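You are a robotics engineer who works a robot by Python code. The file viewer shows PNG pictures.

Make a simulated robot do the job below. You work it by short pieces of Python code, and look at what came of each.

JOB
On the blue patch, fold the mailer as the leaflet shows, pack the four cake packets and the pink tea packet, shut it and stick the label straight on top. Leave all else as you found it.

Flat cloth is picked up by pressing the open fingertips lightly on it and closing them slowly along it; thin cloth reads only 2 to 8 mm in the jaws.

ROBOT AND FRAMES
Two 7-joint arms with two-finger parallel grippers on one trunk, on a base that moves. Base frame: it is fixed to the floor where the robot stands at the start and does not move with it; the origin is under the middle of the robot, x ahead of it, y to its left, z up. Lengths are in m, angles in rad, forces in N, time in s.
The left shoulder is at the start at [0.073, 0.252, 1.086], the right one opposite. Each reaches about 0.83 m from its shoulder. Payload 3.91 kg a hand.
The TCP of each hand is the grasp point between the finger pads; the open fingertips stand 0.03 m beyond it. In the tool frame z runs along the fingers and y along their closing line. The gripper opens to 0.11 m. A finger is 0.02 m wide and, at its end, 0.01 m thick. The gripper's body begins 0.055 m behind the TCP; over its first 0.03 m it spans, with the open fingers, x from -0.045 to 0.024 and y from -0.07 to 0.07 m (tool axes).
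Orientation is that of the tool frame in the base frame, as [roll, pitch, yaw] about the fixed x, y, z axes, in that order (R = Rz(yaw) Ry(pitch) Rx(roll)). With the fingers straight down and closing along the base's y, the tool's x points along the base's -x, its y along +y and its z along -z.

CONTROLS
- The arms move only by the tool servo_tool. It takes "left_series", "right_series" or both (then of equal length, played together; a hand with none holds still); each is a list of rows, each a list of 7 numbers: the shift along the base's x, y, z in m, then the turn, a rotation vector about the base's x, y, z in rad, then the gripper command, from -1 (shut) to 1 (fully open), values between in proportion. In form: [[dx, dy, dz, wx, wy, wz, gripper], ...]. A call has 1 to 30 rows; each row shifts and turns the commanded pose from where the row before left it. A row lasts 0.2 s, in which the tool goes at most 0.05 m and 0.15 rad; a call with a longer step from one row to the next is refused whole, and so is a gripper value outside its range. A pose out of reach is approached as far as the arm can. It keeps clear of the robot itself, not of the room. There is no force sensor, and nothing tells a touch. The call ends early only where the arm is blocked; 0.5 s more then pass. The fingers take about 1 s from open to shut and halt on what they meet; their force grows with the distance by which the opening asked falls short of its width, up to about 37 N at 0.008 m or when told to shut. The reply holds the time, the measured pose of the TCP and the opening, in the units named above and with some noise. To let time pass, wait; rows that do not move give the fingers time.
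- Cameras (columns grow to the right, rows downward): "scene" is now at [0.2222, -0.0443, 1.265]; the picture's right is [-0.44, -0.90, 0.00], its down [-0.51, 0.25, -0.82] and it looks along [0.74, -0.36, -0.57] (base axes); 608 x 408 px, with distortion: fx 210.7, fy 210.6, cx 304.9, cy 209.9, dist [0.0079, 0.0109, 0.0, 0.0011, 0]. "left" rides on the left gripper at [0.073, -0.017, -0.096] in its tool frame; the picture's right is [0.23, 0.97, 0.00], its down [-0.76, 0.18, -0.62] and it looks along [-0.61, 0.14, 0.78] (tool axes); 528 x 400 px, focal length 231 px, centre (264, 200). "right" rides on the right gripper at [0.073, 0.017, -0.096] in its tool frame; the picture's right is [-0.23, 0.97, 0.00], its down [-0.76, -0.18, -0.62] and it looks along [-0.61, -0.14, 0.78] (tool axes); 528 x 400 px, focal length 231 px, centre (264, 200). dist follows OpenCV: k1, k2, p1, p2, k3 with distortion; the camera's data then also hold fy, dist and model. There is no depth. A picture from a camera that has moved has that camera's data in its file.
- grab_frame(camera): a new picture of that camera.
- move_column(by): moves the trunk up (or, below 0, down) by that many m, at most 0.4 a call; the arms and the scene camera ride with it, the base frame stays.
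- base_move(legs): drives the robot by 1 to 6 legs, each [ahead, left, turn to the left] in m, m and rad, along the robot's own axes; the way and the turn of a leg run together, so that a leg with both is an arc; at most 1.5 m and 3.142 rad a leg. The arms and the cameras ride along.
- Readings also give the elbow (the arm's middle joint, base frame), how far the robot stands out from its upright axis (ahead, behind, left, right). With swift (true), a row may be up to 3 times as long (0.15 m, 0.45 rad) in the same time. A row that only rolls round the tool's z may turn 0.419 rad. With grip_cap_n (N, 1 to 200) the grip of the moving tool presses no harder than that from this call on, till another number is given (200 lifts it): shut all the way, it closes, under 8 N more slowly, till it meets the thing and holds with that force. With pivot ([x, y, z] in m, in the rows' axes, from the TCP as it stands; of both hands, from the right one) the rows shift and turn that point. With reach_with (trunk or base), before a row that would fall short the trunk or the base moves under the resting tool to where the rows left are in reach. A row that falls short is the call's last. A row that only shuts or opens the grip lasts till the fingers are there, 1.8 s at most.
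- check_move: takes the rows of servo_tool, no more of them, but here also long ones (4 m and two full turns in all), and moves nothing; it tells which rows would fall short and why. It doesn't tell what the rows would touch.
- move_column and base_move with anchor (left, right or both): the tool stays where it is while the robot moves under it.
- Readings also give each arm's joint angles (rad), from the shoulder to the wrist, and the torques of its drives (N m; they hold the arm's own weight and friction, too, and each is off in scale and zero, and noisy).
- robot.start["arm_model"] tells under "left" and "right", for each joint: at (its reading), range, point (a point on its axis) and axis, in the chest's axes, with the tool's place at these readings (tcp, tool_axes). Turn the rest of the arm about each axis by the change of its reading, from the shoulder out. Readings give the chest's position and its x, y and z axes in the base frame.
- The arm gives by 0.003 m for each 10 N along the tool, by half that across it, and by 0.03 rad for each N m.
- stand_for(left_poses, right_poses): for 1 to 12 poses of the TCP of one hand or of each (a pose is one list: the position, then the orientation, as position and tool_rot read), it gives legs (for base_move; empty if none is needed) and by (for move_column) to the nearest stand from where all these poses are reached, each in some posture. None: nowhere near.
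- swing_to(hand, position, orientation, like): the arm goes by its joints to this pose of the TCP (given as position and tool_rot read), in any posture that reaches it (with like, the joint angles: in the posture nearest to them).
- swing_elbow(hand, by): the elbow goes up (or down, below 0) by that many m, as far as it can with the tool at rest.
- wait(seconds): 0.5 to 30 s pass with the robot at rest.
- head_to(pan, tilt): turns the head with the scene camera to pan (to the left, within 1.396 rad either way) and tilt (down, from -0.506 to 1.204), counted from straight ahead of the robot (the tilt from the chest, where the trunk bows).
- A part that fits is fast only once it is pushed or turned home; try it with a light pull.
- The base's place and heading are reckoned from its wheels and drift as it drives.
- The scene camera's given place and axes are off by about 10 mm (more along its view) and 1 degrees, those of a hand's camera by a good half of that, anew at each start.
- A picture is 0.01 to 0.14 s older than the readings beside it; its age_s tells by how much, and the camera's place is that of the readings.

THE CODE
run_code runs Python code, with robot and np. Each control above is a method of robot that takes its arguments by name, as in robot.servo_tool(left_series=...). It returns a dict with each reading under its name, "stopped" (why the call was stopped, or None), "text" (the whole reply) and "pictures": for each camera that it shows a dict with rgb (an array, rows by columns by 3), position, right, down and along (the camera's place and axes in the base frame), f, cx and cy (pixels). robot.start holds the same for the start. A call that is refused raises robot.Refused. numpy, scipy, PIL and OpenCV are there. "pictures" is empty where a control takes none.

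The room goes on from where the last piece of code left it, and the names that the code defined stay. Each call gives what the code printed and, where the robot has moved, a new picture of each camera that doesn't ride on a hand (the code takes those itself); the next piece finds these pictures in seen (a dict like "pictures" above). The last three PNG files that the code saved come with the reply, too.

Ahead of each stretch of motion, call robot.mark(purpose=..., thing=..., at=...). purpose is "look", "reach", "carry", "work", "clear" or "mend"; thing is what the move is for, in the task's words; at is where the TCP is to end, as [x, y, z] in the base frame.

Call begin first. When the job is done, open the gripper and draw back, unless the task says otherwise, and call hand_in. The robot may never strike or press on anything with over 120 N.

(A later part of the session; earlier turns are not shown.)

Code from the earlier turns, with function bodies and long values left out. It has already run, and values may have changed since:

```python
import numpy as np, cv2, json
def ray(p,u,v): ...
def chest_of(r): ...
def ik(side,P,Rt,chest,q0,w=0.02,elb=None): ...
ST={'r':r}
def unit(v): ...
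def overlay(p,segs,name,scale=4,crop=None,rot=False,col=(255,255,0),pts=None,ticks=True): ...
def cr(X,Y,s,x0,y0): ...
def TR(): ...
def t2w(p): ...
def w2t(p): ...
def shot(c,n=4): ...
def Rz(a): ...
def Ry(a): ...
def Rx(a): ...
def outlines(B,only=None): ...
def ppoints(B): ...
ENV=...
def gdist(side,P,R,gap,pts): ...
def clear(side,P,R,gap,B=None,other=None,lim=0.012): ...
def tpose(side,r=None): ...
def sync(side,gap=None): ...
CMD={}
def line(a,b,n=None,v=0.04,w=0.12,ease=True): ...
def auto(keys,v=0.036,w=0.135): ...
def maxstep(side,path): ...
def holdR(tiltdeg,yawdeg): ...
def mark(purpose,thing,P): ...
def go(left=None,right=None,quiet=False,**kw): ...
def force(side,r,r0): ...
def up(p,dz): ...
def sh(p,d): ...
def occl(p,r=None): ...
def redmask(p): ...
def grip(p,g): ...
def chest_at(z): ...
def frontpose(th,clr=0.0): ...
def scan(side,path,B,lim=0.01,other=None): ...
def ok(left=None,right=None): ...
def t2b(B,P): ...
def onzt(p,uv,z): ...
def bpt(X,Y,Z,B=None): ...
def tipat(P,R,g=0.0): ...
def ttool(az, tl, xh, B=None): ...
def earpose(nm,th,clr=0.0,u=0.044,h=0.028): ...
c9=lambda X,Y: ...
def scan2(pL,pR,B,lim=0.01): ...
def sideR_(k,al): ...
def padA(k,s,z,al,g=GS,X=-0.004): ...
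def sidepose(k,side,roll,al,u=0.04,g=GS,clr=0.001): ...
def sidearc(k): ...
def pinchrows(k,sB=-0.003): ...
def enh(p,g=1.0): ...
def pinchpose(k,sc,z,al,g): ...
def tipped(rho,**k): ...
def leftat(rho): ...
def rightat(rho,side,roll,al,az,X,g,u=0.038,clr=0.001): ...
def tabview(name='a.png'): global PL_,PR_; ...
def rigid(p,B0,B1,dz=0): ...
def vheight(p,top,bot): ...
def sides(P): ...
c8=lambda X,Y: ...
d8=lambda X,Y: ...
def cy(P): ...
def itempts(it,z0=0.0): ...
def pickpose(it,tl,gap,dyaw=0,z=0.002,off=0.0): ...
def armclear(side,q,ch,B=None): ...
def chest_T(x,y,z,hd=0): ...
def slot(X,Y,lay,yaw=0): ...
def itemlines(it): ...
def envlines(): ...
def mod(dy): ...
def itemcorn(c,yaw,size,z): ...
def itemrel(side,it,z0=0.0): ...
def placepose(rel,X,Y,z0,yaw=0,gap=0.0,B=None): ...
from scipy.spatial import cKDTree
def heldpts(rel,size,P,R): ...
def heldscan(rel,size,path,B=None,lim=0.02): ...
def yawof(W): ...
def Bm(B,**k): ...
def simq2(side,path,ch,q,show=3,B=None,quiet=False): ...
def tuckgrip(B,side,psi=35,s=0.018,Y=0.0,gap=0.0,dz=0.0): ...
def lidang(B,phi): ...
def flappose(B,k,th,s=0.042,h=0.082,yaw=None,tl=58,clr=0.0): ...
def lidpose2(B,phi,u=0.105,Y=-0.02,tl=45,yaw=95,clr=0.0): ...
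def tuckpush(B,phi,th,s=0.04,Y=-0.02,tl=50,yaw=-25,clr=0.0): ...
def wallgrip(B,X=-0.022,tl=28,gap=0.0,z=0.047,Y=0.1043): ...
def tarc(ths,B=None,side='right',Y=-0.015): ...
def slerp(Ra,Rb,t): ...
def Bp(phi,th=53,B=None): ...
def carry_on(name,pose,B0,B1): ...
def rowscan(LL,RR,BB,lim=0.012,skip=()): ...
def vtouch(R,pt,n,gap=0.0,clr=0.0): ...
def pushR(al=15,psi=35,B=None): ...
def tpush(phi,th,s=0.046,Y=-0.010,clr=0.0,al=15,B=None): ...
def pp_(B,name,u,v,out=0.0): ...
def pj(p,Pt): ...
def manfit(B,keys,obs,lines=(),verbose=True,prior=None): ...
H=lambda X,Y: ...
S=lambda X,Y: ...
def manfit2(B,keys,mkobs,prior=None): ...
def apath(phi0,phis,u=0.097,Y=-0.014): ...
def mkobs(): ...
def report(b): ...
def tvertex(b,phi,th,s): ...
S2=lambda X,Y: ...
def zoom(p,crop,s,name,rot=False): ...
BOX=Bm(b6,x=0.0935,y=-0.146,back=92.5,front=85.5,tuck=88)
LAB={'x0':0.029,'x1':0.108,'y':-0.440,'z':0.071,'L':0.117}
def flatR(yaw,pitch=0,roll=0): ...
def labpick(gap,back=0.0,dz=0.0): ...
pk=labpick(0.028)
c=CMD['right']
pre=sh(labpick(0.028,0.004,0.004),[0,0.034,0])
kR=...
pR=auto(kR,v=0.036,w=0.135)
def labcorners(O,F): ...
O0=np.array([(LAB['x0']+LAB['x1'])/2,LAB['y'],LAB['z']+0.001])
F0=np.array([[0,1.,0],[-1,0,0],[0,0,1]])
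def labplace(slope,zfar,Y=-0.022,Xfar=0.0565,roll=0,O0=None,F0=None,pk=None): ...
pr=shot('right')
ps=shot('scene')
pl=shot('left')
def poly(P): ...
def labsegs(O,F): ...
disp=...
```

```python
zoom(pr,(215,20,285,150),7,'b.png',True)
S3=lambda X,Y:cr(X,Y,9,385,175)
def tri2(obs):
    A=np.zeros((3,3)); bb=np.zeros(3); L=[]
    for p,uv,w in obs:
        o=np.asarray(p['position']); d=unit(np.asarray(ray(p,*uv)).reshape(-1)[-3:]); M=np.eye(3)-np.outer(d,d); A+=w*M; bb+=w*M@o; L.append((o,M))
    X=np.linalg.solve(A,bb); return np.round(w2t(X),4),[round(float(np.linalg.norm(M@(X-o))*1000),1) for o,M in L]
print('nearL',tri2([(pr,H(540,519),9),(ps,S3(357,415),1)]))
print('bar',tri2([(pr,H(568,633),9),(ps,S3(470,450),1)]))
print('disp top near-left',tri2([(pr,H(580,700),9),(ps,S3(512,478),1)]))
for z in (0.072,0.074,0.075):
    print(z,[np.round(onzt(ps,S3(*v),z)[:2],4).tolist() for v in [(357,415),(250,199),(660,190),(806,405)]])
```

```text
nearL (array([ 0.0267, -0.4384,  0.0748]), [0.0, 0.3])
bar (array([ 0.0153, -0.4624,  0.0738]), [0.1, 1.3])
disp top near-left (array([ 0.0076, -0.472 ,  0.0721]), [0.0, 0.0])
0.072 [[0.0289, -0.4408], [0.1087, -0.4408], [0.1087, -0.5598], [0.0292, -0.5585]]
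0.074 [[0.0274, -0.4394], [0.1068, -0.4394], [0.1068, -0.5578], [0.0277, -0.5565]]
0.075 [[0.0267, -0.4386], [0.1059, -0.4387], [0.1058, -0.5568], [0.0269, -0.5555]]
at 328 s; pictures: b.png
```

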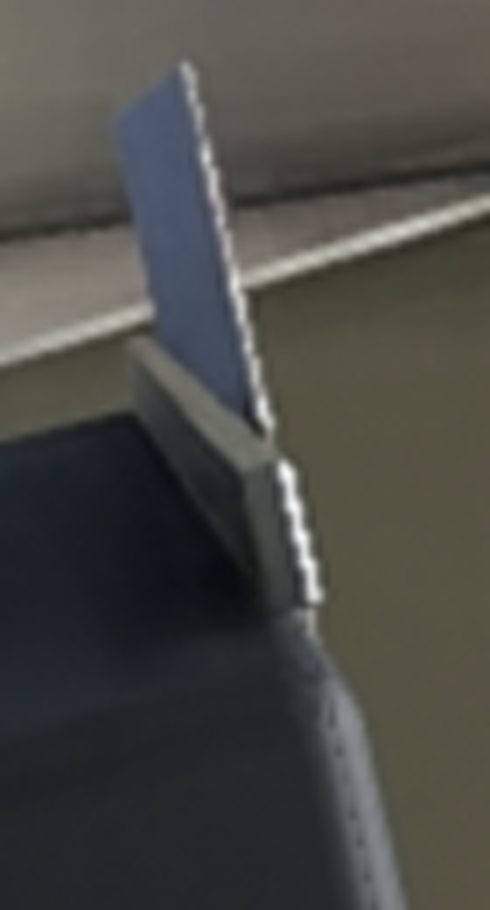

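```python
LAB.update(x0=0.027,x1=0.106,y=-0.4384,z=0.0737,L=0.118)
O0=np.array([(LAB['x0']+LAB['x1'])/2,LAB['y'],0.0745])
pk=sh(labpick(0.026),[0,0.001,0])
sync('right',0.028)
dn=[sh(pk,[-0.002,0.016,0.0005]),sh(pk,[0,0.003,0]),pk]
print(pk[0],maxstep('right',dn)); assert ok(right=dn)
r=go(right=dn)
pr=shot('right')
overlay(pr,labsegs(O0,F0),'b.png',scale=2,rot=True)
r0=ST['r']
P_,R_=tpose('right'); tip=P_+0.0303*R_[:,2]; print(tip)
if abs(tip[2]-0.0745)<0.002 and tip[1]>-0.451:
    r=go(right=[grip(pk,0.0)])
    pr=shot('right'); ps=shot('scene')
    overlay(pr,labsegs(O0,F0),'c.png',scale=2,rot=True)
    overlay(ps,labsegs(O0,F0),'a.png',scale=9,crop=(385,175,500,265))
    print(force('right',r,r0)[0])
```

```text
[ 0.0235 -0.438   0.0747] (np.float64(0.017), np.float64(0.006), 3)
t 329.2 stopped: None chest z 1.2463
  right [ 0.0237 -0.4377  0.076 ] d [0.2 0.3 1.3] dR [-0.    -0.004  0.   ] gap 0.0259 q [ 1.08  0.97 -1.66  2.3  -0.72 -1.76  0.21]
[ 0.0522 -0.448   0.0761]
t 329.8 stopped: None chest z 1.2463
  right [ 0.0237 -0.4376  0.0759] d [0.2 0.4 1.2] dR [-0.    -0.004  0.   ] gap 0.0002 q [ 1.08  0.97 -1.66  2.3  -0.72 -1.76  0.21]
[ 1.5 -0.1 -0.1]
at 330 s; pictures: scene, b.png, c.png, a.png
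```

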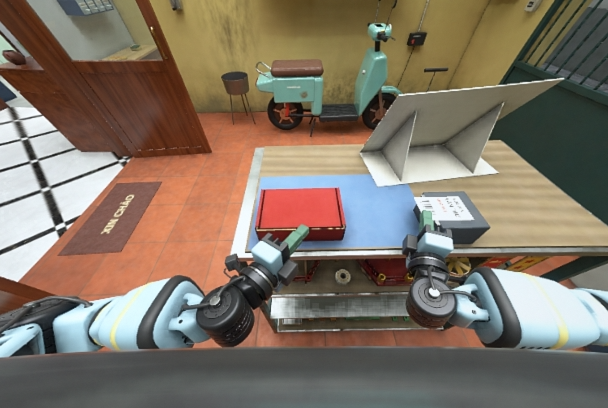

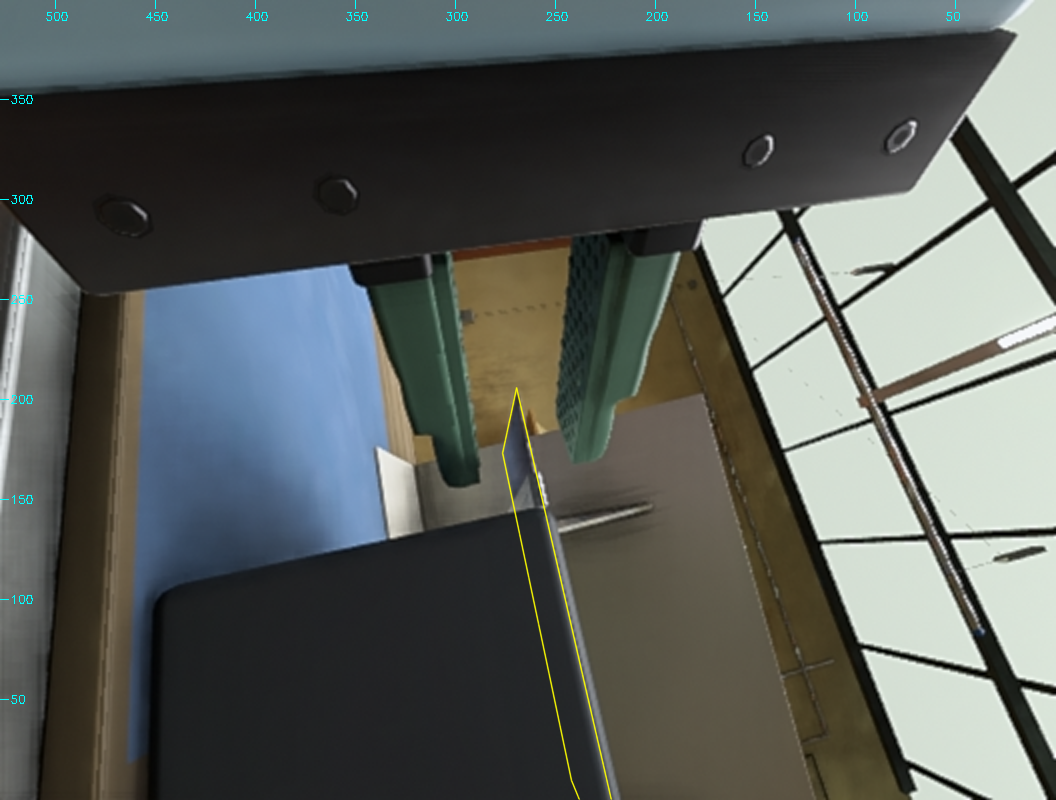

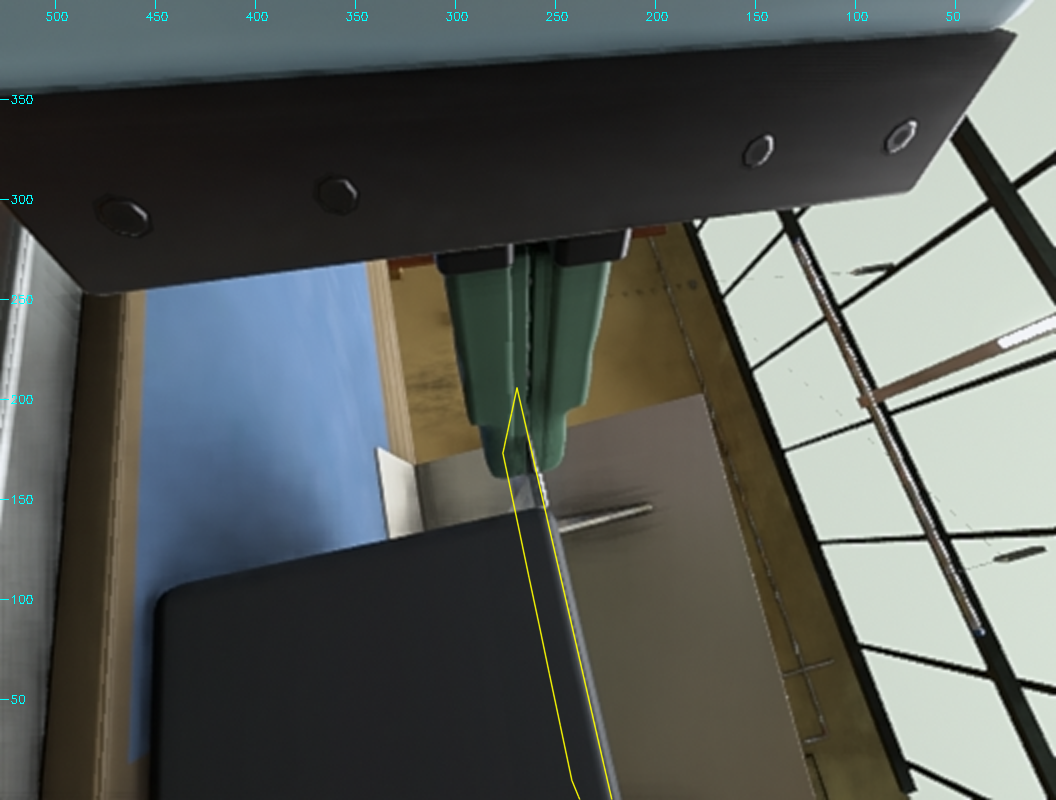

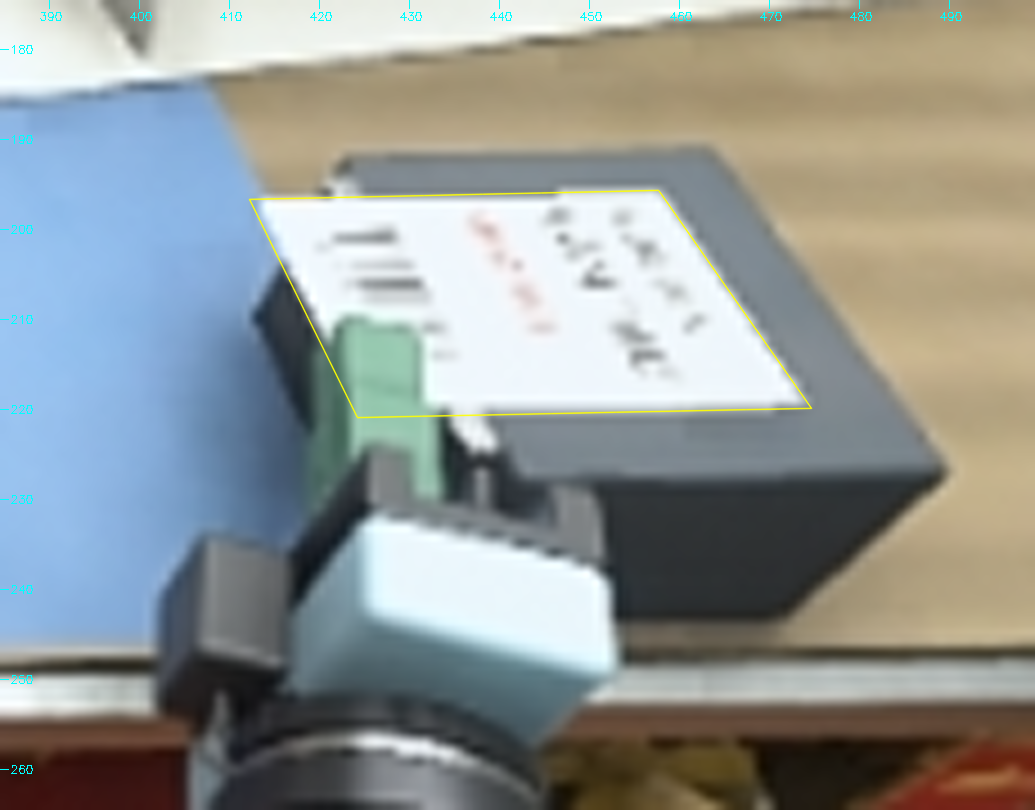

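```python
GP=tpose('right'); LREL=(GP[1].T@(np.r_[O0[:2],GP[0][2]]-GP[0]),GP[1].T@F0)
def labnow():
    P_,R_=tpose('right'); return P_+R_@LREL[0],R_@LREL[1]
c=CMD['right']
RR=[sh(c,[0,0.001,0.004]),sh(c,[0,0.004,0.011]),sh(c,[0,0.009,0.02])]
mark('carry','label onto the mailer lid',[0.036,-0.211,0.086])
r0=ST['r']
r=go(right=RR); print(force('right',r,r0)[0])
pr=shot('right'); ps=shot('scene'); pl=shot('left')
O,F=labnow()
overlay(pr,labsegs(O,F),'b.png',scale=2,rot=True)
overlay(pl,labsegs(O,F),'c.png',scale=2,rot=True)
overlay(ps,labsegs(O,F),'a.png',scale=9,crop=(385,175,500,265))
```

```text
t 330.8 stopped: None chest z 1.2463
  right [ 0.0225 -0.4291  0.0955] d [-1.  -0.1  0.8] dR [-0.    -0.004  0.   ] gap 0.0002 q [ 1.1   0.96 -1.63  2.35 -0.69 -1.79  0.15]
[-1.6  0.2  0.1]
at 331 s; pictures: scene, b.png, c.png, a.png
```

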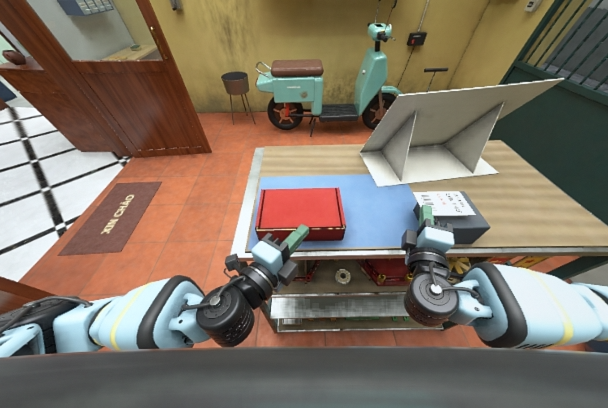

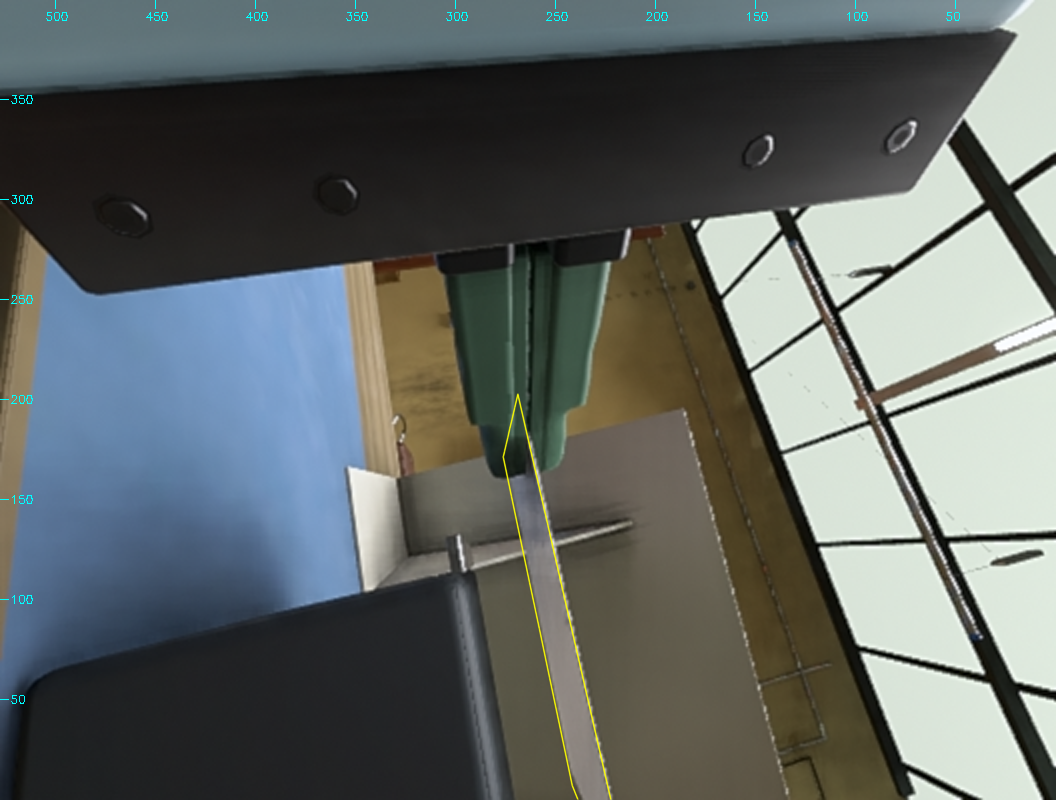

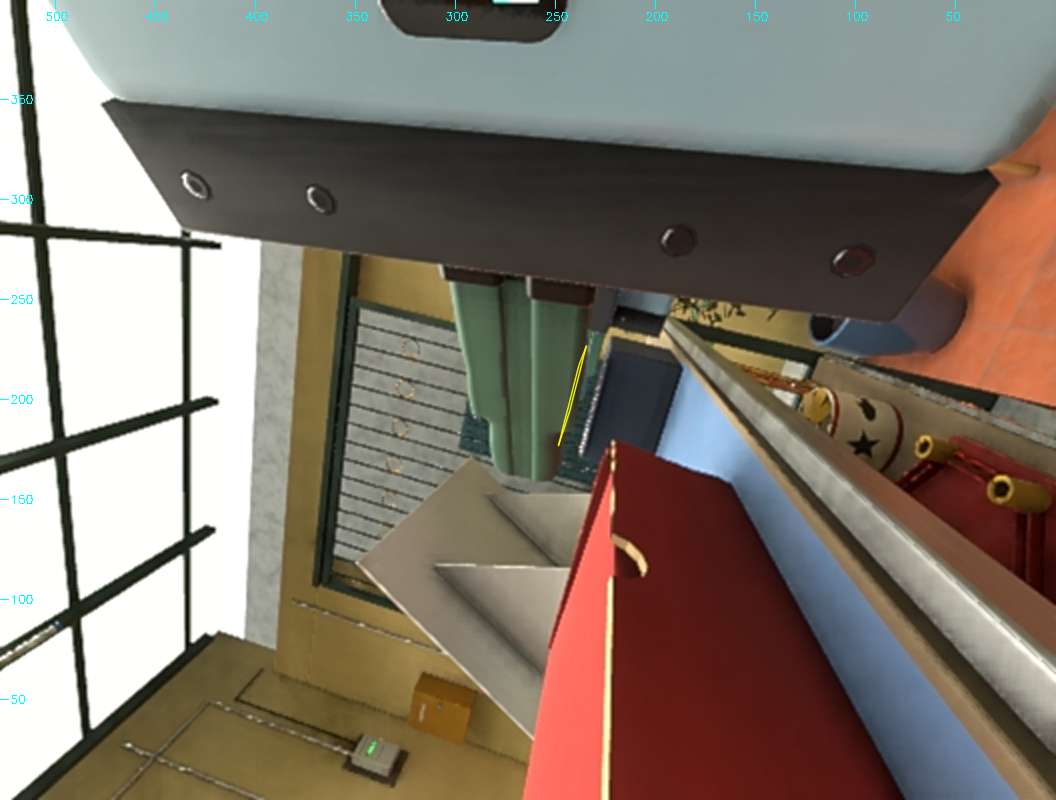

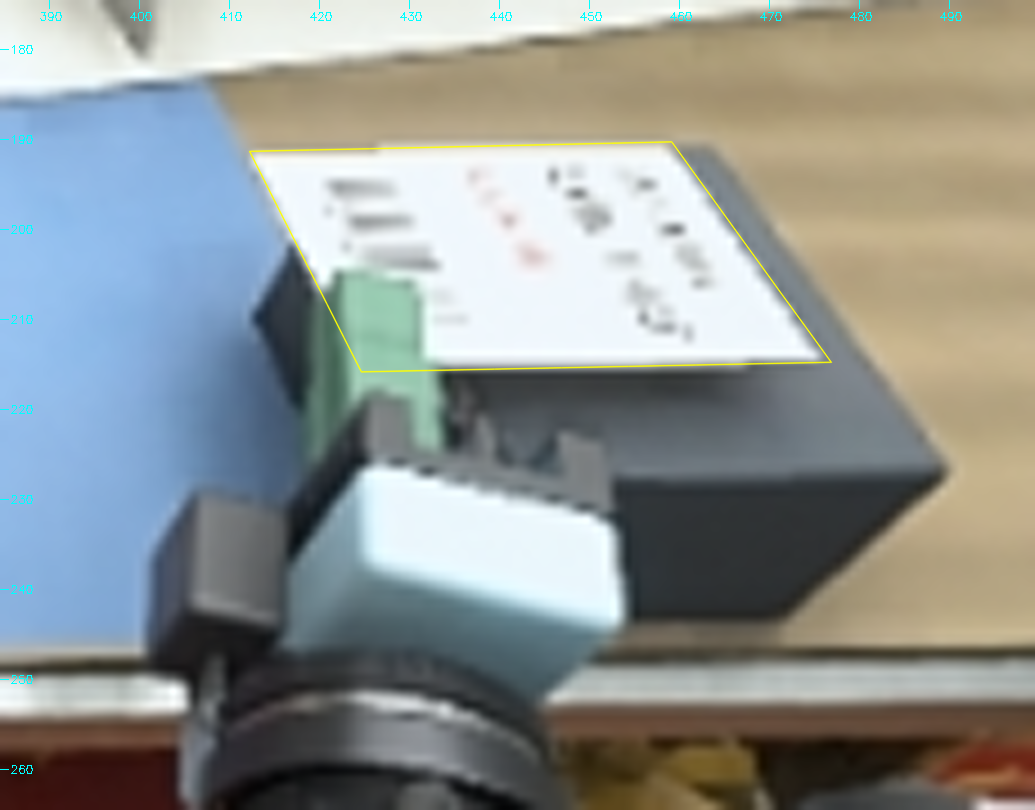

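```python
LAB['L']=0.1168
overlay(ps,outlines(BOX),'a.png',scale=9,crop=(248,175,355,250))
def labpose(slope,zfar,Y=-0.021,Xfar=0.0575,yaw=0):
    F=Rz(np.radians(BOX['yaw']+yaw))@Ry(np.radians(slope))
    far=bpt(Xfar,Y,0); far[2]=zfar; O=far-LAB['L']*F[:,0]
    R=F@LREL[1].T
    return (O-R@LREL[0],R,0.0),O,F
PLb,Ob,Fb=labpose(9.5,0.0655)
hov=up(PLb,0.012)
c=CMD['right']
kR=[c,(np.array([0.022,-0.385,0.122]),slerp(c[1],hov[1],0.22),0.0),(np.array([0.026,-0.29,0.128]),slerp(c[1],hov[1],0.68),0.0),(hov[0]+[-0.003,-0.022,0.012],slerp(c[1],hov[1],0.95),0.0),hov]
pR=auto(kR,v=0.03,w=0.115); print(len(pR))
RLp=holdR(35,-70)
def lpress(O,F,u,v,clr=0.0): return (vtouch(RLp,O+u*F[:,0]+v*F[:,1]+0.0003*F[:,2],F[:,2],0.0,clr),RLp,0.0)
lh=lpress(Ob,Fb,0.104,-0.02,0.04)
sync('left',0.0); cl=CMD['left']
kL=[cl,(np.array([0.0,-0.115,0.135]),slerp(cl[1],RLp,0.3),0.0),(np.array([0.07,-0.115,0.155]),slerp(cl[1],RLp,0.75),0.0),lh]
pL=auto(kL,v=0.03,w=0.115); print(len(pL))
pL2,pR2=scan2(pL,pR,BOX,0.02)
print(ok(left=pL2,right=pR2+[])); 
Q,E_=simq2('right',pR+[PLb],chest_of(ST['r']),ST['r']['right_joint angles'],2,BOX)
Q,E_=simq2('left',pL,chest_of(ST['r']),ST['r']['left_joint angles'],4,BOX)
def labpts(p):
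    O=p[0]+p[1]@LREL[0]; F=p[1]@LREL[1]
    return np.array([O+a*F[:,0]+b*F[:,1] for a in np.linspace(0,LAB['L'],9) for b in np.linspace(-0.04,0.04,7)])
obs=dict(ppoints(BOX)); obs.update(ENV); trees={k:cKDTree(np.asarray(v)) for k,v in obs.items()}
for i,(p,l) in enumerate(zip(pR2,pL2)):
    Hp=labpts(p); dd={k:t.query(Hp)[0].min() for k,t in trees.items()}; k=min(dd,key=dd.get); dl=min(gdist('left',l[0],l[1],0.0,Hp).values(),default=1)
    print(i,k,round(dd[k]*1000),'left hand',round(dl*1000),end=' | ')
```

```text
16
14
(np.float64(0.032), np.float64(0.113), 16) (np.float64(0.025), np.float64(0.107), 16)
9 L  R cam/disp:18.7
10 L  R cam/disp:18.8
11 L  R cam/disp:16.0
12 L  R cam/disp:11.4
15 L  R finger/front:19.7 body/front:9.5 body/earFR:9.7 body/lid:19.7 finger/sideR:19.8 body/sideR:9.8 finger/stripR:19.4 body/stripR:10.5 finger/innerR:19.4 body/innerR:17.5
True
0 [ 1.12  0.99 -1.64  2.39 -0.68 -1.71  0.15] err 0.0 0.0 elb [-0.22 -0.67  0.17] wr [-0.16 -0.37  0.11] {}
2 [ 1.17  1.04 -1.65  2.45 -0.65 -1.54  0.15] err 0.0 0.0 elb [-0.23 -0.68  0.18] wr [-0.17 -0.38  0.12] {}
4 [ 1.2   1.09 -1.67  2.47 -0.65 -1.32  0.18] err 0.0 0.0 elb [-0.23 -0.69  0.2 ] wr [-0.17 -0.39  0.13] {}
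6 [ 1.25  1.13 -1.67  2.45 -0.65 -1.07  0.23] err 0.0 0.0 elb [-0.24 -0.69  0.21] wr [-0.16 -0.4   0.14] {}
8 [ 1.29  1.14 -1.67  2.41 -0.66 -0.81  0.29] err 0.0 0.0 elb [-0.24 -0.69  0.22] wr [-0.14 -0.41  0.14] {}
10 [ 1.31  1.12 -1.65  2.34 -0.72 -0.55  0.39] err 0.0 0.0 elb [-0.23 -0.69  0.22] wr [-0.12 -0.42  0.14] {}
12 [ 1.23  1.07 -1.51  2.23 -0.9  -0.26  0.58] err 0.0 0.0 elb [-0.22 -0.68  0.2 ] wr [-0.08 -0.42  0.13] {}
14 [ 0.92  0.92 -1.12  2.07 -0.92  0.14  0.51] err 0.0 0.0 elb [-0.23 -0.65  0.14] wr [-0.04 -0.41  0.12] {'disp': 0.037}
16 [ 0.85  0.81 -1.05  1.97 -0.89  0.27  0.41] err 0.0 0.0 elb [-0.22 -0.63  0.11] wr [-0.03 -0.39  0.09] {'table': 0.041, 'disp': 0.023}
0 [ 0.94  0.67 -1.4   2.42 -0.41 -1.08 -0.21] err 0.0 0.0 elb [-0.18  0.28  0.09] wr [-0.17 -0.02  0.14] {}
4 [ 1.13  0.65 -1.2   2.43  0.28 -1.27 -0.12] err 0.0 0.0 elb [-0.14  0.28  0.14] wr [-0.13 -0.02  0.23] {}
8 [ 1.26  0.57 -1.03  2.17  0.86 -1.34 -0.09] err 0.0 0.0 elb [-0.11  0.26  0.16] wr [-0.04 -0.02  0.29] {}
12 [ 1.35  0.35 -0.98  1.67  1.17 -1.38 -0.15] err 0.0 0.0 elb [-0.07  0.19  0.18] wr [ 0.08 -0.05  0.3 ] {}
13 [ 1.38  0.25 -0.97  1.48  1.22 -1.38 -0.19] err 0.0 0.0 elb [-0.06  0.16  0.18] wr [ 0.11 -0.07  0.29] {}
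0 disp 29 left hand 1000 | 1 disp 37 left hand 1000 | 2 disp 42 left hand 1000 | 3 disp 44 left hand 1000 | 4 disp 44 left hand 1000 | 5 disp 44 left hand 1000 | 6 disp 45 left hand 1000 | 7 disp 53 left hand 1000 | 8 sideR 61 left hand 117 | 9 stripR 58 left hand 96 | 10 back 52 left hand 75 | 11 back 46 left hand 56 | 12 lid 40 left hand 28 | 13 back 33 left hand 8 | 14 lid 26 left hand 16 | 15 lid 14 left hand 29 |
at 331 s; pictures: scene, a.png
```

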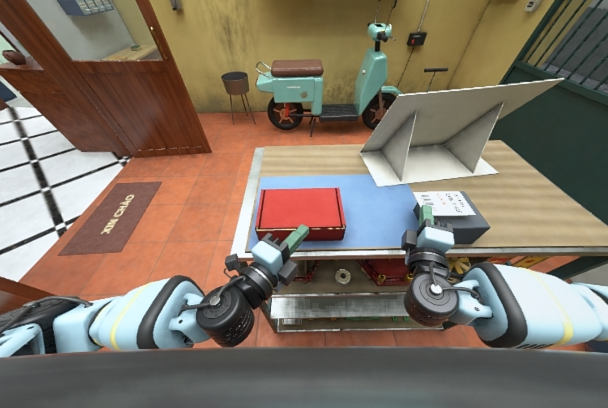

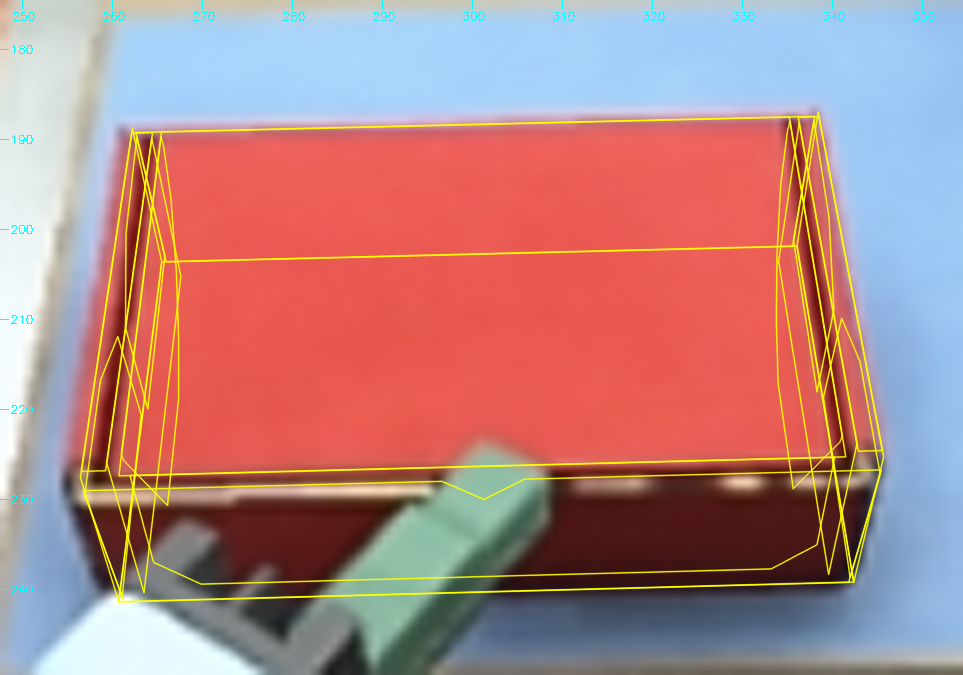

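```python
BOX=Bm(BOX,y=-0.1445,yaw=0.0)
PLb,Ob,Fb=labpose(9.5,0.0655); hov=up(PLb,0.012)
ENV['disp']=np.r_[np.asarray(ENV['disp']),[[x,y,0.074] for x in np.linspace(0.007,0.125,13) for y in (-0.462,-0.472,-0.485,-0.5,-0.52)]]
kR=[c,(np.array([0.03,-0.385,0.13]),slerp(c[1],hov[1],0.17),0.0),(np.array([0.034,-0.285,0.143]),slerp(c[1],hov[1],0.6),0.0),(hov[0]+[-0.002,-0.016,0.022],slerp(c[1],hov[1],0.94),0.0),hov]
pR=auto(kR,v=0.03,w=0.12); print(len(pR))
lh=lpress(Ob,Fb,0.104,-0.02,0.042)
kL=[cl,(np.array([-0.002,-0.11,0.137]),slerp(cl[1],RLp,0.3),0.0),(np.array([0.06,-0.09,0.17]),slerp(cl[1],RLp,0.75),0.0),(lh[0]+[-0.012,0.02,0.018],slerp(cl[1],RLp,0.96),0.0),lh]
pL=auto(kL,v=0.03,w=0.115); print(len(pL))
while len(pL)<len(pR): pL=[cl]+pL
pL2,pR2=scan2(pL,pR,BOX,0.02)
o=ok(left=pL2,right=pR2); print(o)
obs=dict(ppoints(BOX)); obs.update(ENV); trees={k:cKDTree(np.asarray(v)) for k,v in obs.items()}
mins=[]
for i,(p,l) in enumerate(zip(pR2,pL2)):
    Hp=labpts(p); dd={k:t.query(Hp)[0].min() for k,t in trees.items()}; k=min(dd,key=dd.get); dl=min(gdist('left',l[0],l[1],0.0,Hp).values(),default=1); mins.append(dl)
    print(i,k,round(dd[k]*1000),round(dl*1000),end=' | ')
cams=[min(gdist('right',p[0],p[1],0.0,np.asarray(ENV['disp'])).values(),default=1) for p in pR2]; print(np.round(cams,3))
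if o and min(mins)>0.014 and min(cams[2:])>0.012:
    r=go(left=pL2,right=pR2)
    pr=shot('right'); ps=shot('scene'); pl=shot('left')
    O,F=labnow()
    overlay(pr,labsegs(O,F)+outlines(BOX),'b.png',scale=2,rot=True)
    overlay(pl,labsegs(O,F)+outlines(BOX,only=['lid']),'c.png',scale=2,rot=True)
    overlay(ps,labsegs(O,F)+outlines(BOX,only=['lid']),'a.png',scale=9,crop=(248,165,355,250))
```

```text
15
15
(np.float64(0.03), np.float64(0.113), 15) (np.float64(0.027), np.float64(0.113), 15)
14 L  R wrist/disp:15.7 finger/front:19.7 body/front:9.5 body/earFR:9.7 body/lid:19.7 finger/sideR:19.8 body/sideR:9.8 finger/stripR:19.4 body/stripR:10.5 finger/innerR:19.4 body/innerR:17.5
True
0 disp 34 1000 | 1 disp 45 1000 | 2 disp 52 1000 | 3 disp 54 1000 | 4 disp 57 1000 | 5 disp 61 1000 | 6 disp 72 1000 | 7 sideR 74 1000 | 8 back 70 107 | 9 back 64 86 | 10 back 59 65 | 11 back 53 46 | 12 lid 45 28 | 13 lid 36 23 | 14 lid 14 30 | [0.029 0.048 0.065 0.06  0.049 0.039 0.035 0.037 0.037 0.036 0.031 0.029
 0.038 0.035 0.016]
t 334.4 stopped: None chest z 1.246
  left [ 0.1475 -0.1742  0.1369] d [-1.1 -0.3 -2.6] dR [ 0.003 -0.001  0.004] gap 0.0 q [ 1.42  0.27 -1.02  1.48  1.25 -1.35 -0.18]
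  right [ 0.033  -0.2069  0.0977] d [-2.   1.4  0.8] dR [ 0.006  0.    -0.005] gap 0.0002 q [ 0.91  0.83 -1.1   2.   -0.9   0.22  0.46]
at 334 s; pictures: scene, b.png, c.png, a.png
```

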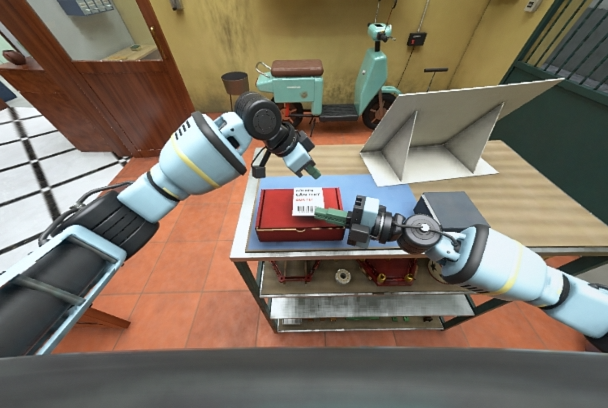

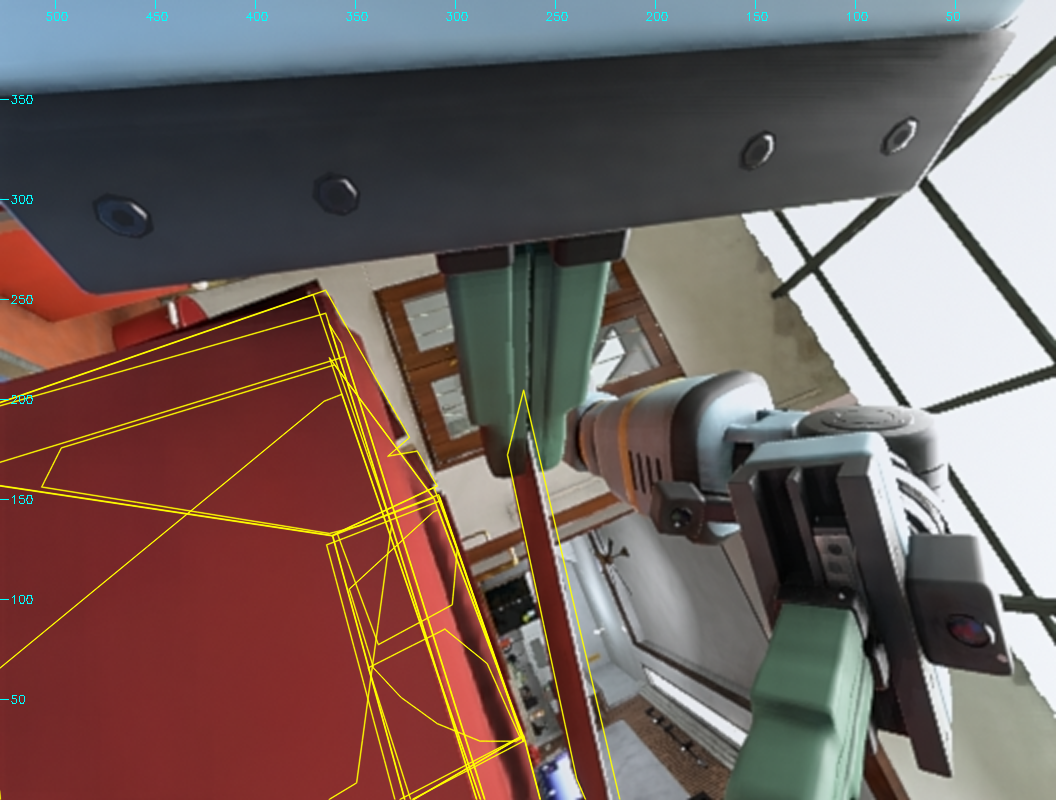

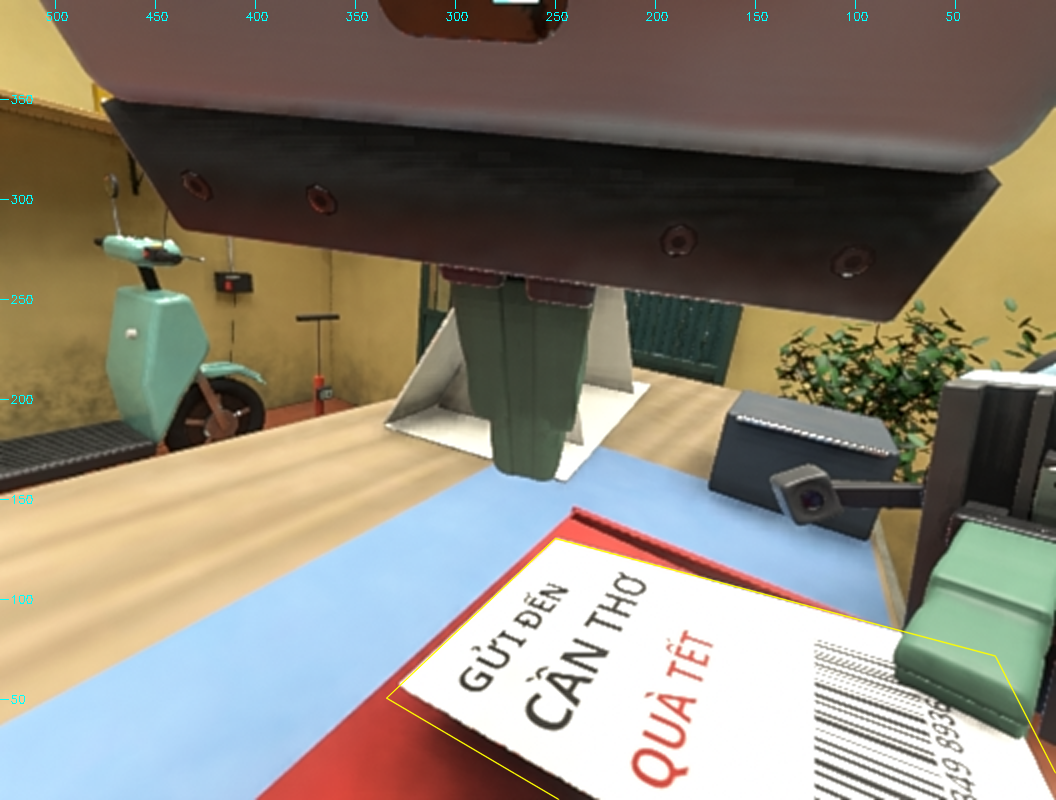

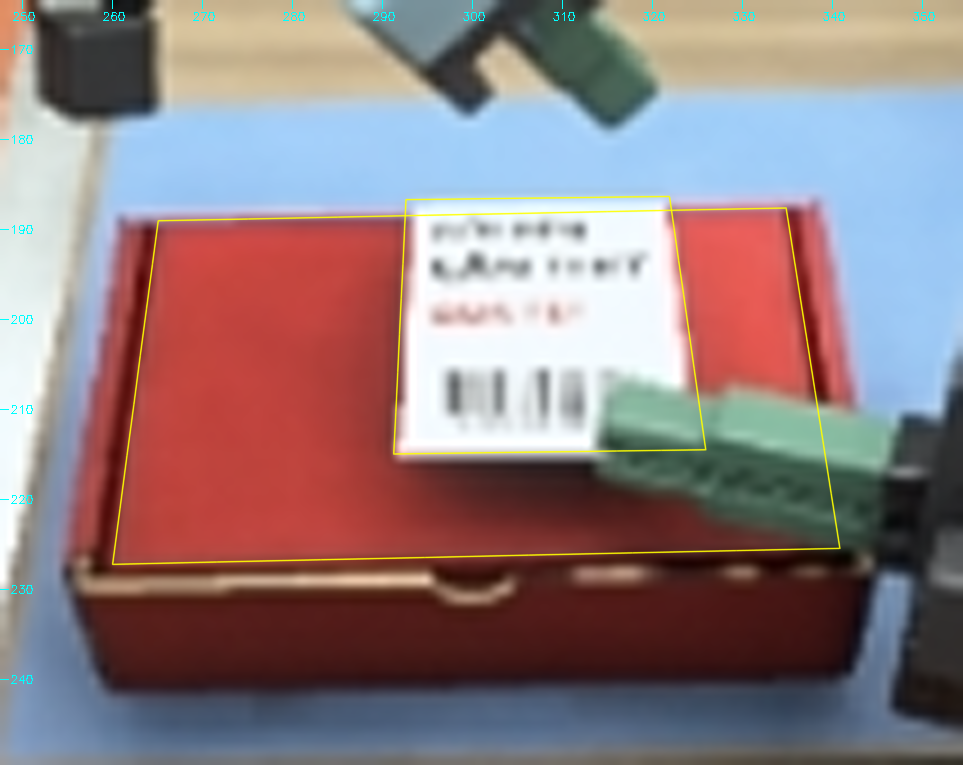

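```python
S4=lambda X,Y:cr(X,Y,9,248,165)
fr,e1=tri2([(pl,H(556,539),9),(ps,S4(667,200),1)]); fl_,e2=tri2([(pl,H(400,685),9),(ps,S4(412,204),1)])
print('far right',fr,e1,'far left',fl_,e2, 'model',np.round(labcorners(O,F),4).tolist())
for z in (0.074,0.076,0.078):
    a=onzt(pl,H(556,539),z); b_=onzt(pl,H(400,685),z); print(z,np.round(a,4),np.round(b_,4),'len',round(np.linalg.norm(a-b_),4),'yaw',np.round(np.degrees(np.arctan2(-(b_-a)[0],(b_-a)[1])),2))
for z in (0.0645,0.066):
    a=onzt(pl,H(565,520),z); b_=onzt(pl,H(256,799),z); print('lid back',z,np.round(a,4),np.round(b_,4),'yaw',np.round(np.degrees(np.arctan2(-(b_-a)[0],(b_-a)[1])),2))
    a=onzt(pl,H(574,508),z); b_=onzt(pl,H(862,616),z); print('right wall',z,np.round(a,4),np.round(b_,4),'yaw',np.round(np.degrees(np.arctan2(-(b_-a)[1],-(b_-a)[0])),2))
for nm,v,z in (('back l',(160,220),0.065),('back r',(786,206),0.065),('front l',(110,562),0.0615),('front r',(838,550),0.0615)): print(nm,np.round(onzt(ps,S4(*v),z),4))
print(np.degrees(np.arctan2(F[1,0],F[0,0])))
```

```text
far right [ 0.1483 -0.2041  0.0784] [0.1, 0.8] far left [ 0.1481 -0.1274  0.0804] [0.2, 1.9] model [[0.0338, -0.2041, 0.0976], [0.0342, -0.1241, 0.0981], [0.1494, -0.1246, 0.0788], [0.149, -0.2046, 0.0783]]
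0.074 [ 0.1509 -0.2104  0.074 ] [ 0.1522 -0.1316  0.074 ] len 0.0788 yaw -0.92
0.076 [ 0.1497 -0.2075  0.076 ] [ 0.151  -0.1304  0.076 ] len 0.0772 yaw -0.92
0.078 [ 0.1485 -0.2047  0.078 ] [ 0.1498 -0.1291  0.078 ] len 0.0756 yaw -0.92
lid back 0.0645 [ 0.1601 -0.2398  0.0645] [ 0.1619 -0.1025  0.0645] yaw -0.73
right wall 0.0645 [ 0.1616 -0.2523  0.0645] [ 0.0468 -0.2556  0.0645] yaw 1.66
lid back 0.066 [ 0.1592 -0.2374  0.066 ] [ 0.1609 -0.1021  0.066 ] yaw -0.73
right wall 0.066 [ 0.1606 -0.2498  0.066 ] [ 0.0475 -0.253   0.066 ] yaw 1.66
back l [ 0.1569 -0.0474  0.065 ]
back r [ 0.1575 -0.2425  0.065 ]
front l [ 0.0286 -0.0462  0.0615]
front r [ 0.0272 -0.2418  0.0615]
-0.23862430144206132
at 334 s; pictures: none, as the robot has not moved
```

```python
sync('left',0.0); c=CMD['right']
dR=np.array([0.003,0,-0.0122])
RR=[sh(c,dR*t) for t in (0.45,0.85,1.0,1.0,1.0)]
On=O+dR+[0.0005,0,0]; Fn=F.copy()
# the far edge rests on the lid
far=On+LAB['L']*Fn[:,0]; print('far edge model',np.round(far,4))
On=On+[0,0,0.0657-far[2]]
LL=[lpress(On,Fn,0.104,-0.02,cl_) for cl_ in (0.03,0.017,0.007,0.001,-0.002)]
print(np.round(LL[-1][0],4),np.round(CMD['left'][0],4))
PRm=tpose('right'); print(clear('right',PRm[0]+dR,PRm[1],0.006,BOX,LL[-1],0.016))
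assert ok(left=LL,right=RR)
mark('work','label: lay it on the lid and hold its far end',LL[-1][0])
r0=ST['r']
r=go(left=LL,right=RR); print(force('left',r,r0)[0],force('right',r,r0)[0])
pr=shot('right'); ps=shot('scene'); pl=shot('left')
O,F=labnow()
overlay(pr,[],'b.png',scale=2,rot=True)
overlay(pl,labsegs(O,F),'c.png',scale=2,rot=True)
overlay(ps,labsegs(O,F)+outlines(BOX,only=['lid']),'a.png',scale=9,crop=(248,165,355,250))
```

```text
far edge model [ 0.1527 -0.1646  0.0664]
[ 0.1429 -0.1729  0.0962] [ 0.1486 -0.1736  0.1381]
body/table:15.4 wrist/disp:15.8 tip/front:11.0 finger/front:5.3 body/front:7.2 finger/earFR:6.2 body/earFR:7.3 tip/lid:9.0 finger/lid:5.7 tip/tuck:13.2 finger/tuck:7.9 finger/dustR:8.9 finger/sideR:5.3 body/sideR:7.5 finger/stripR:5.0 body/stripR:8.2 finger/innerR:5.1 body/innerR:15.1
t 335.6 stopped: None chest z 1.2457
  left [ 0.1425 -0.1715  0.0972] d [-0.4  1.4  1. ] dR [-0.007 -0.003 -0.004] gap 0.0 q [ 1.33  0.3  -1.04  1.5   1.21 -1.29 -0.2 ]
  right [ 0.0377 -0.2091  0.0839] d [-0.3 -0.7 -0.8] dR [ 0.004 -0.001 -0.007] gap 0.0002 q [ 0.86  0.81 -1.06  1.96 -0.89  0.26  0.41]
[0.8 1.7 2.8] [ 0.4 -0.9  0.2]
at 336 s; pictures: scene, b.png, c.png, a.png
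```

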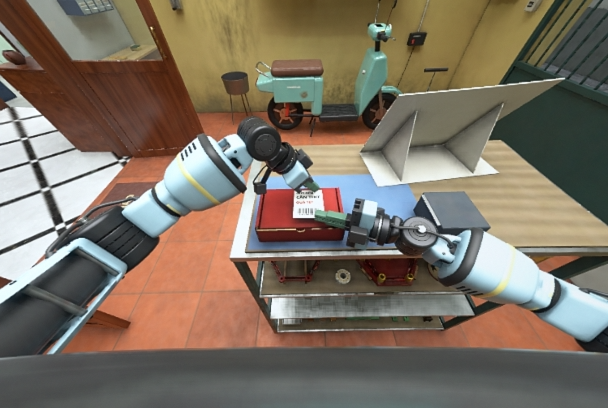

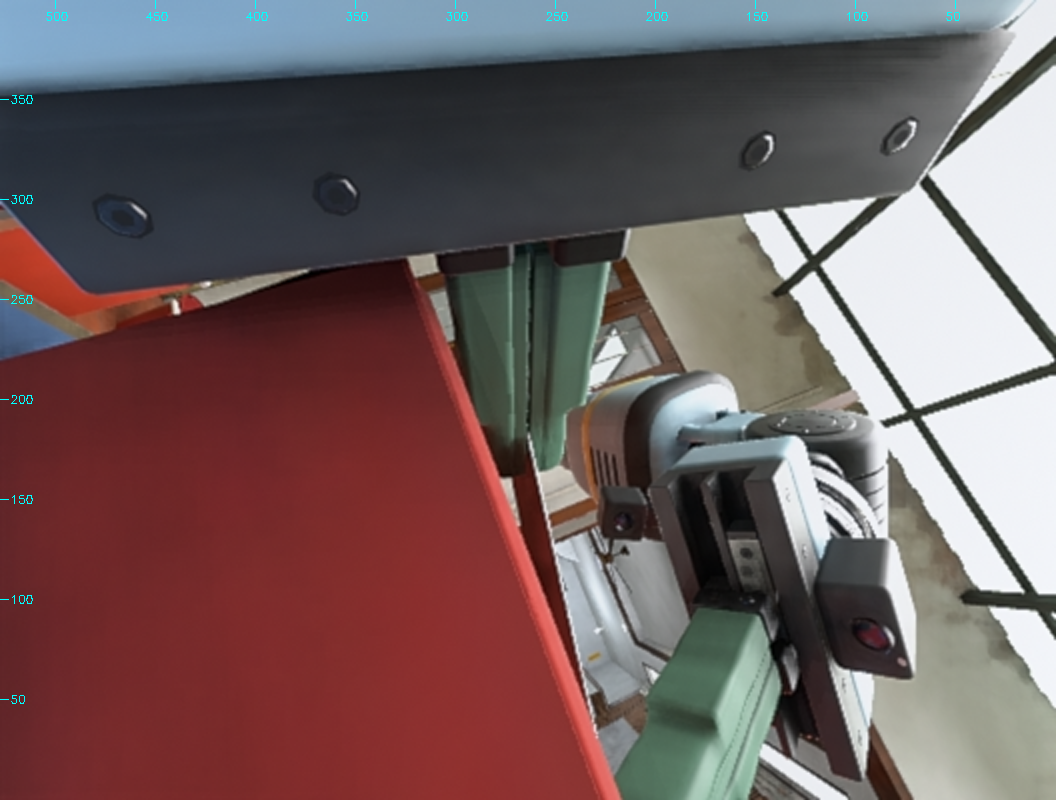

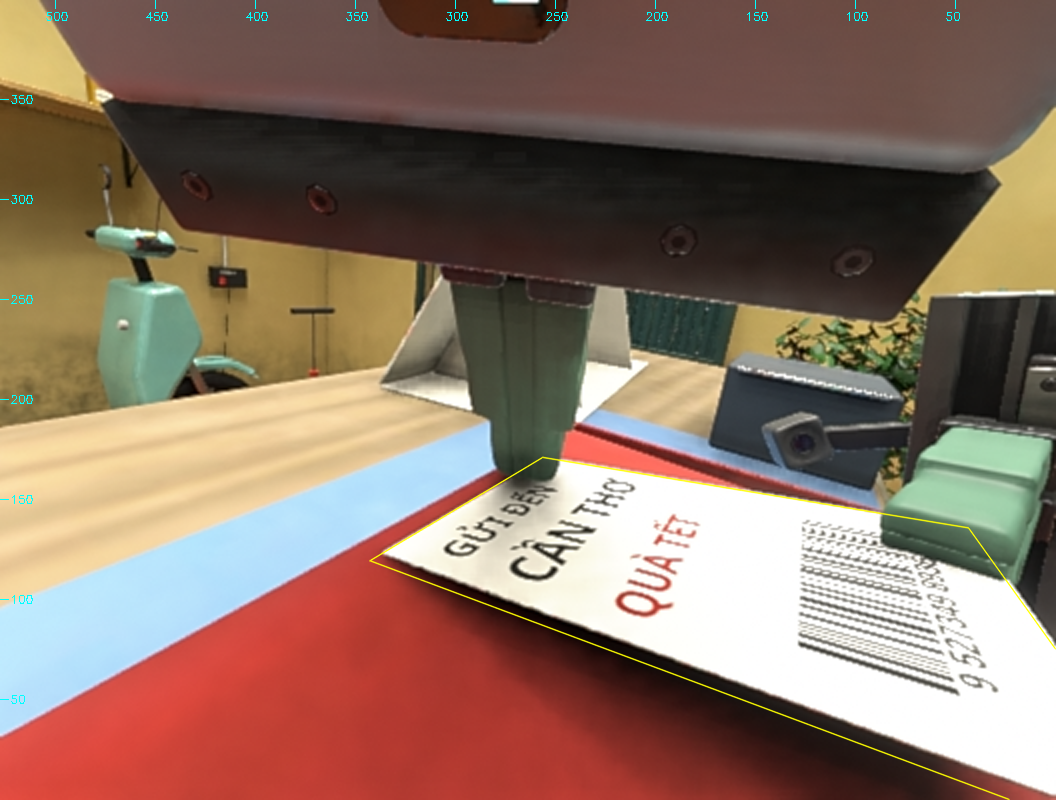

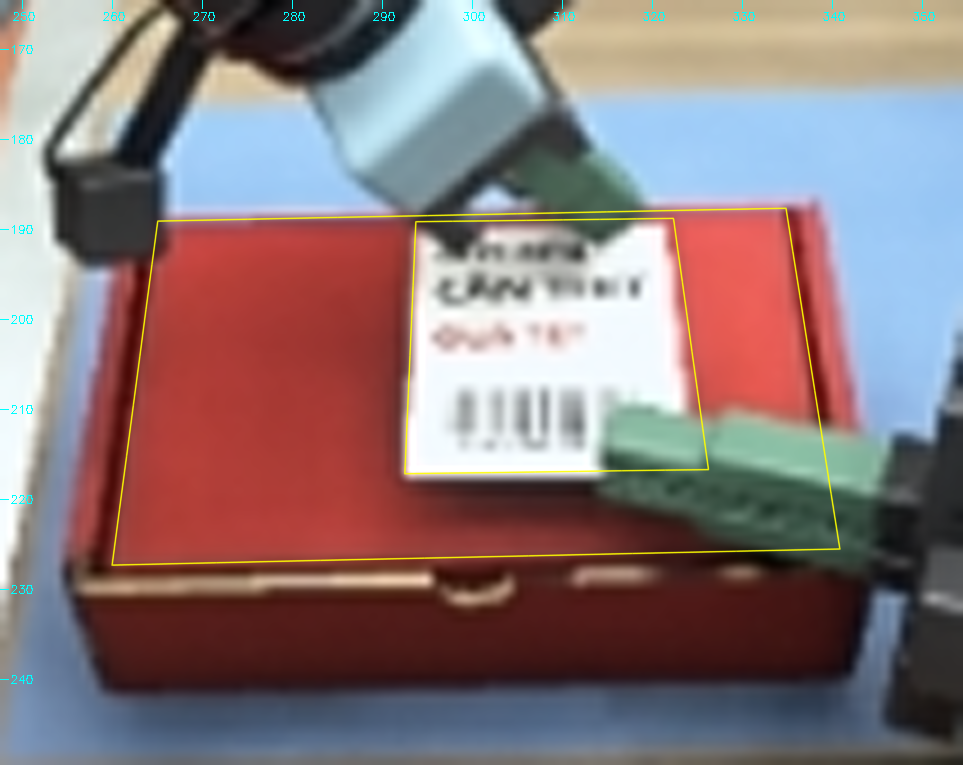

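```python
c=CMD['right']; cl=CMD['left']
ro=grip(c,0.006)
RR=[ro,sh(ro,[-0.006,-0.001,0.0003]),sh(ro,[-0.015,-0.003,0.0008]),sh(ro,[-0.026,-0.006,0.0015]),sh(ro,[-0.036,-0.012,0.004])]
LL=[up(cl,-0.0005),up(cl,-0.001),up(cl,-0.0015),up(cl,-0.0025),up(cl,-0.003)]
assert ok(left=LL,right=RR)
mark('clear','label',RR[-1][0])
r0=ST['r']
r=go(left=LL,right=RR); print(force('left',r,r0)[0],force('right',r,r0)[0])
pr=shot('right'); ps=shot('scene'); pl=shot('left')
overlay(pr,[],'b.png',scale=2,rot=True)
overlay(pl,[],'c.png',scale=2,rot=True)
overlay(ps,outlines(BOX,only=['lid']),'a.png',scale=9,crop=(248,165,355,250))
```

```text
t 337.5 stopped: None chest z 1.245
  left [ 0.1423 -0.1716  0.095 ] d [-0.6  1.3  1.8] dR [-0.009 -0.002 -0.005] gap 0.0 q [ 1.33  0.3  -1.04  1.5   1.21 -1.28 -0.21]
  right [ 0.0004 -0.2209  0.0877] d [-1.7 -0.6 -1. ] dR [ 0.002  0.    -0.001] gap 0.0057 q [ 0.8   0.9  -1.05  2.09 -0.89  0.21  0.4 ]
[-2.5 -0.9  3. ] [1.1 2.4 0.5]
at 337 s; pictures: scene, b.png, c.png, a.png
```

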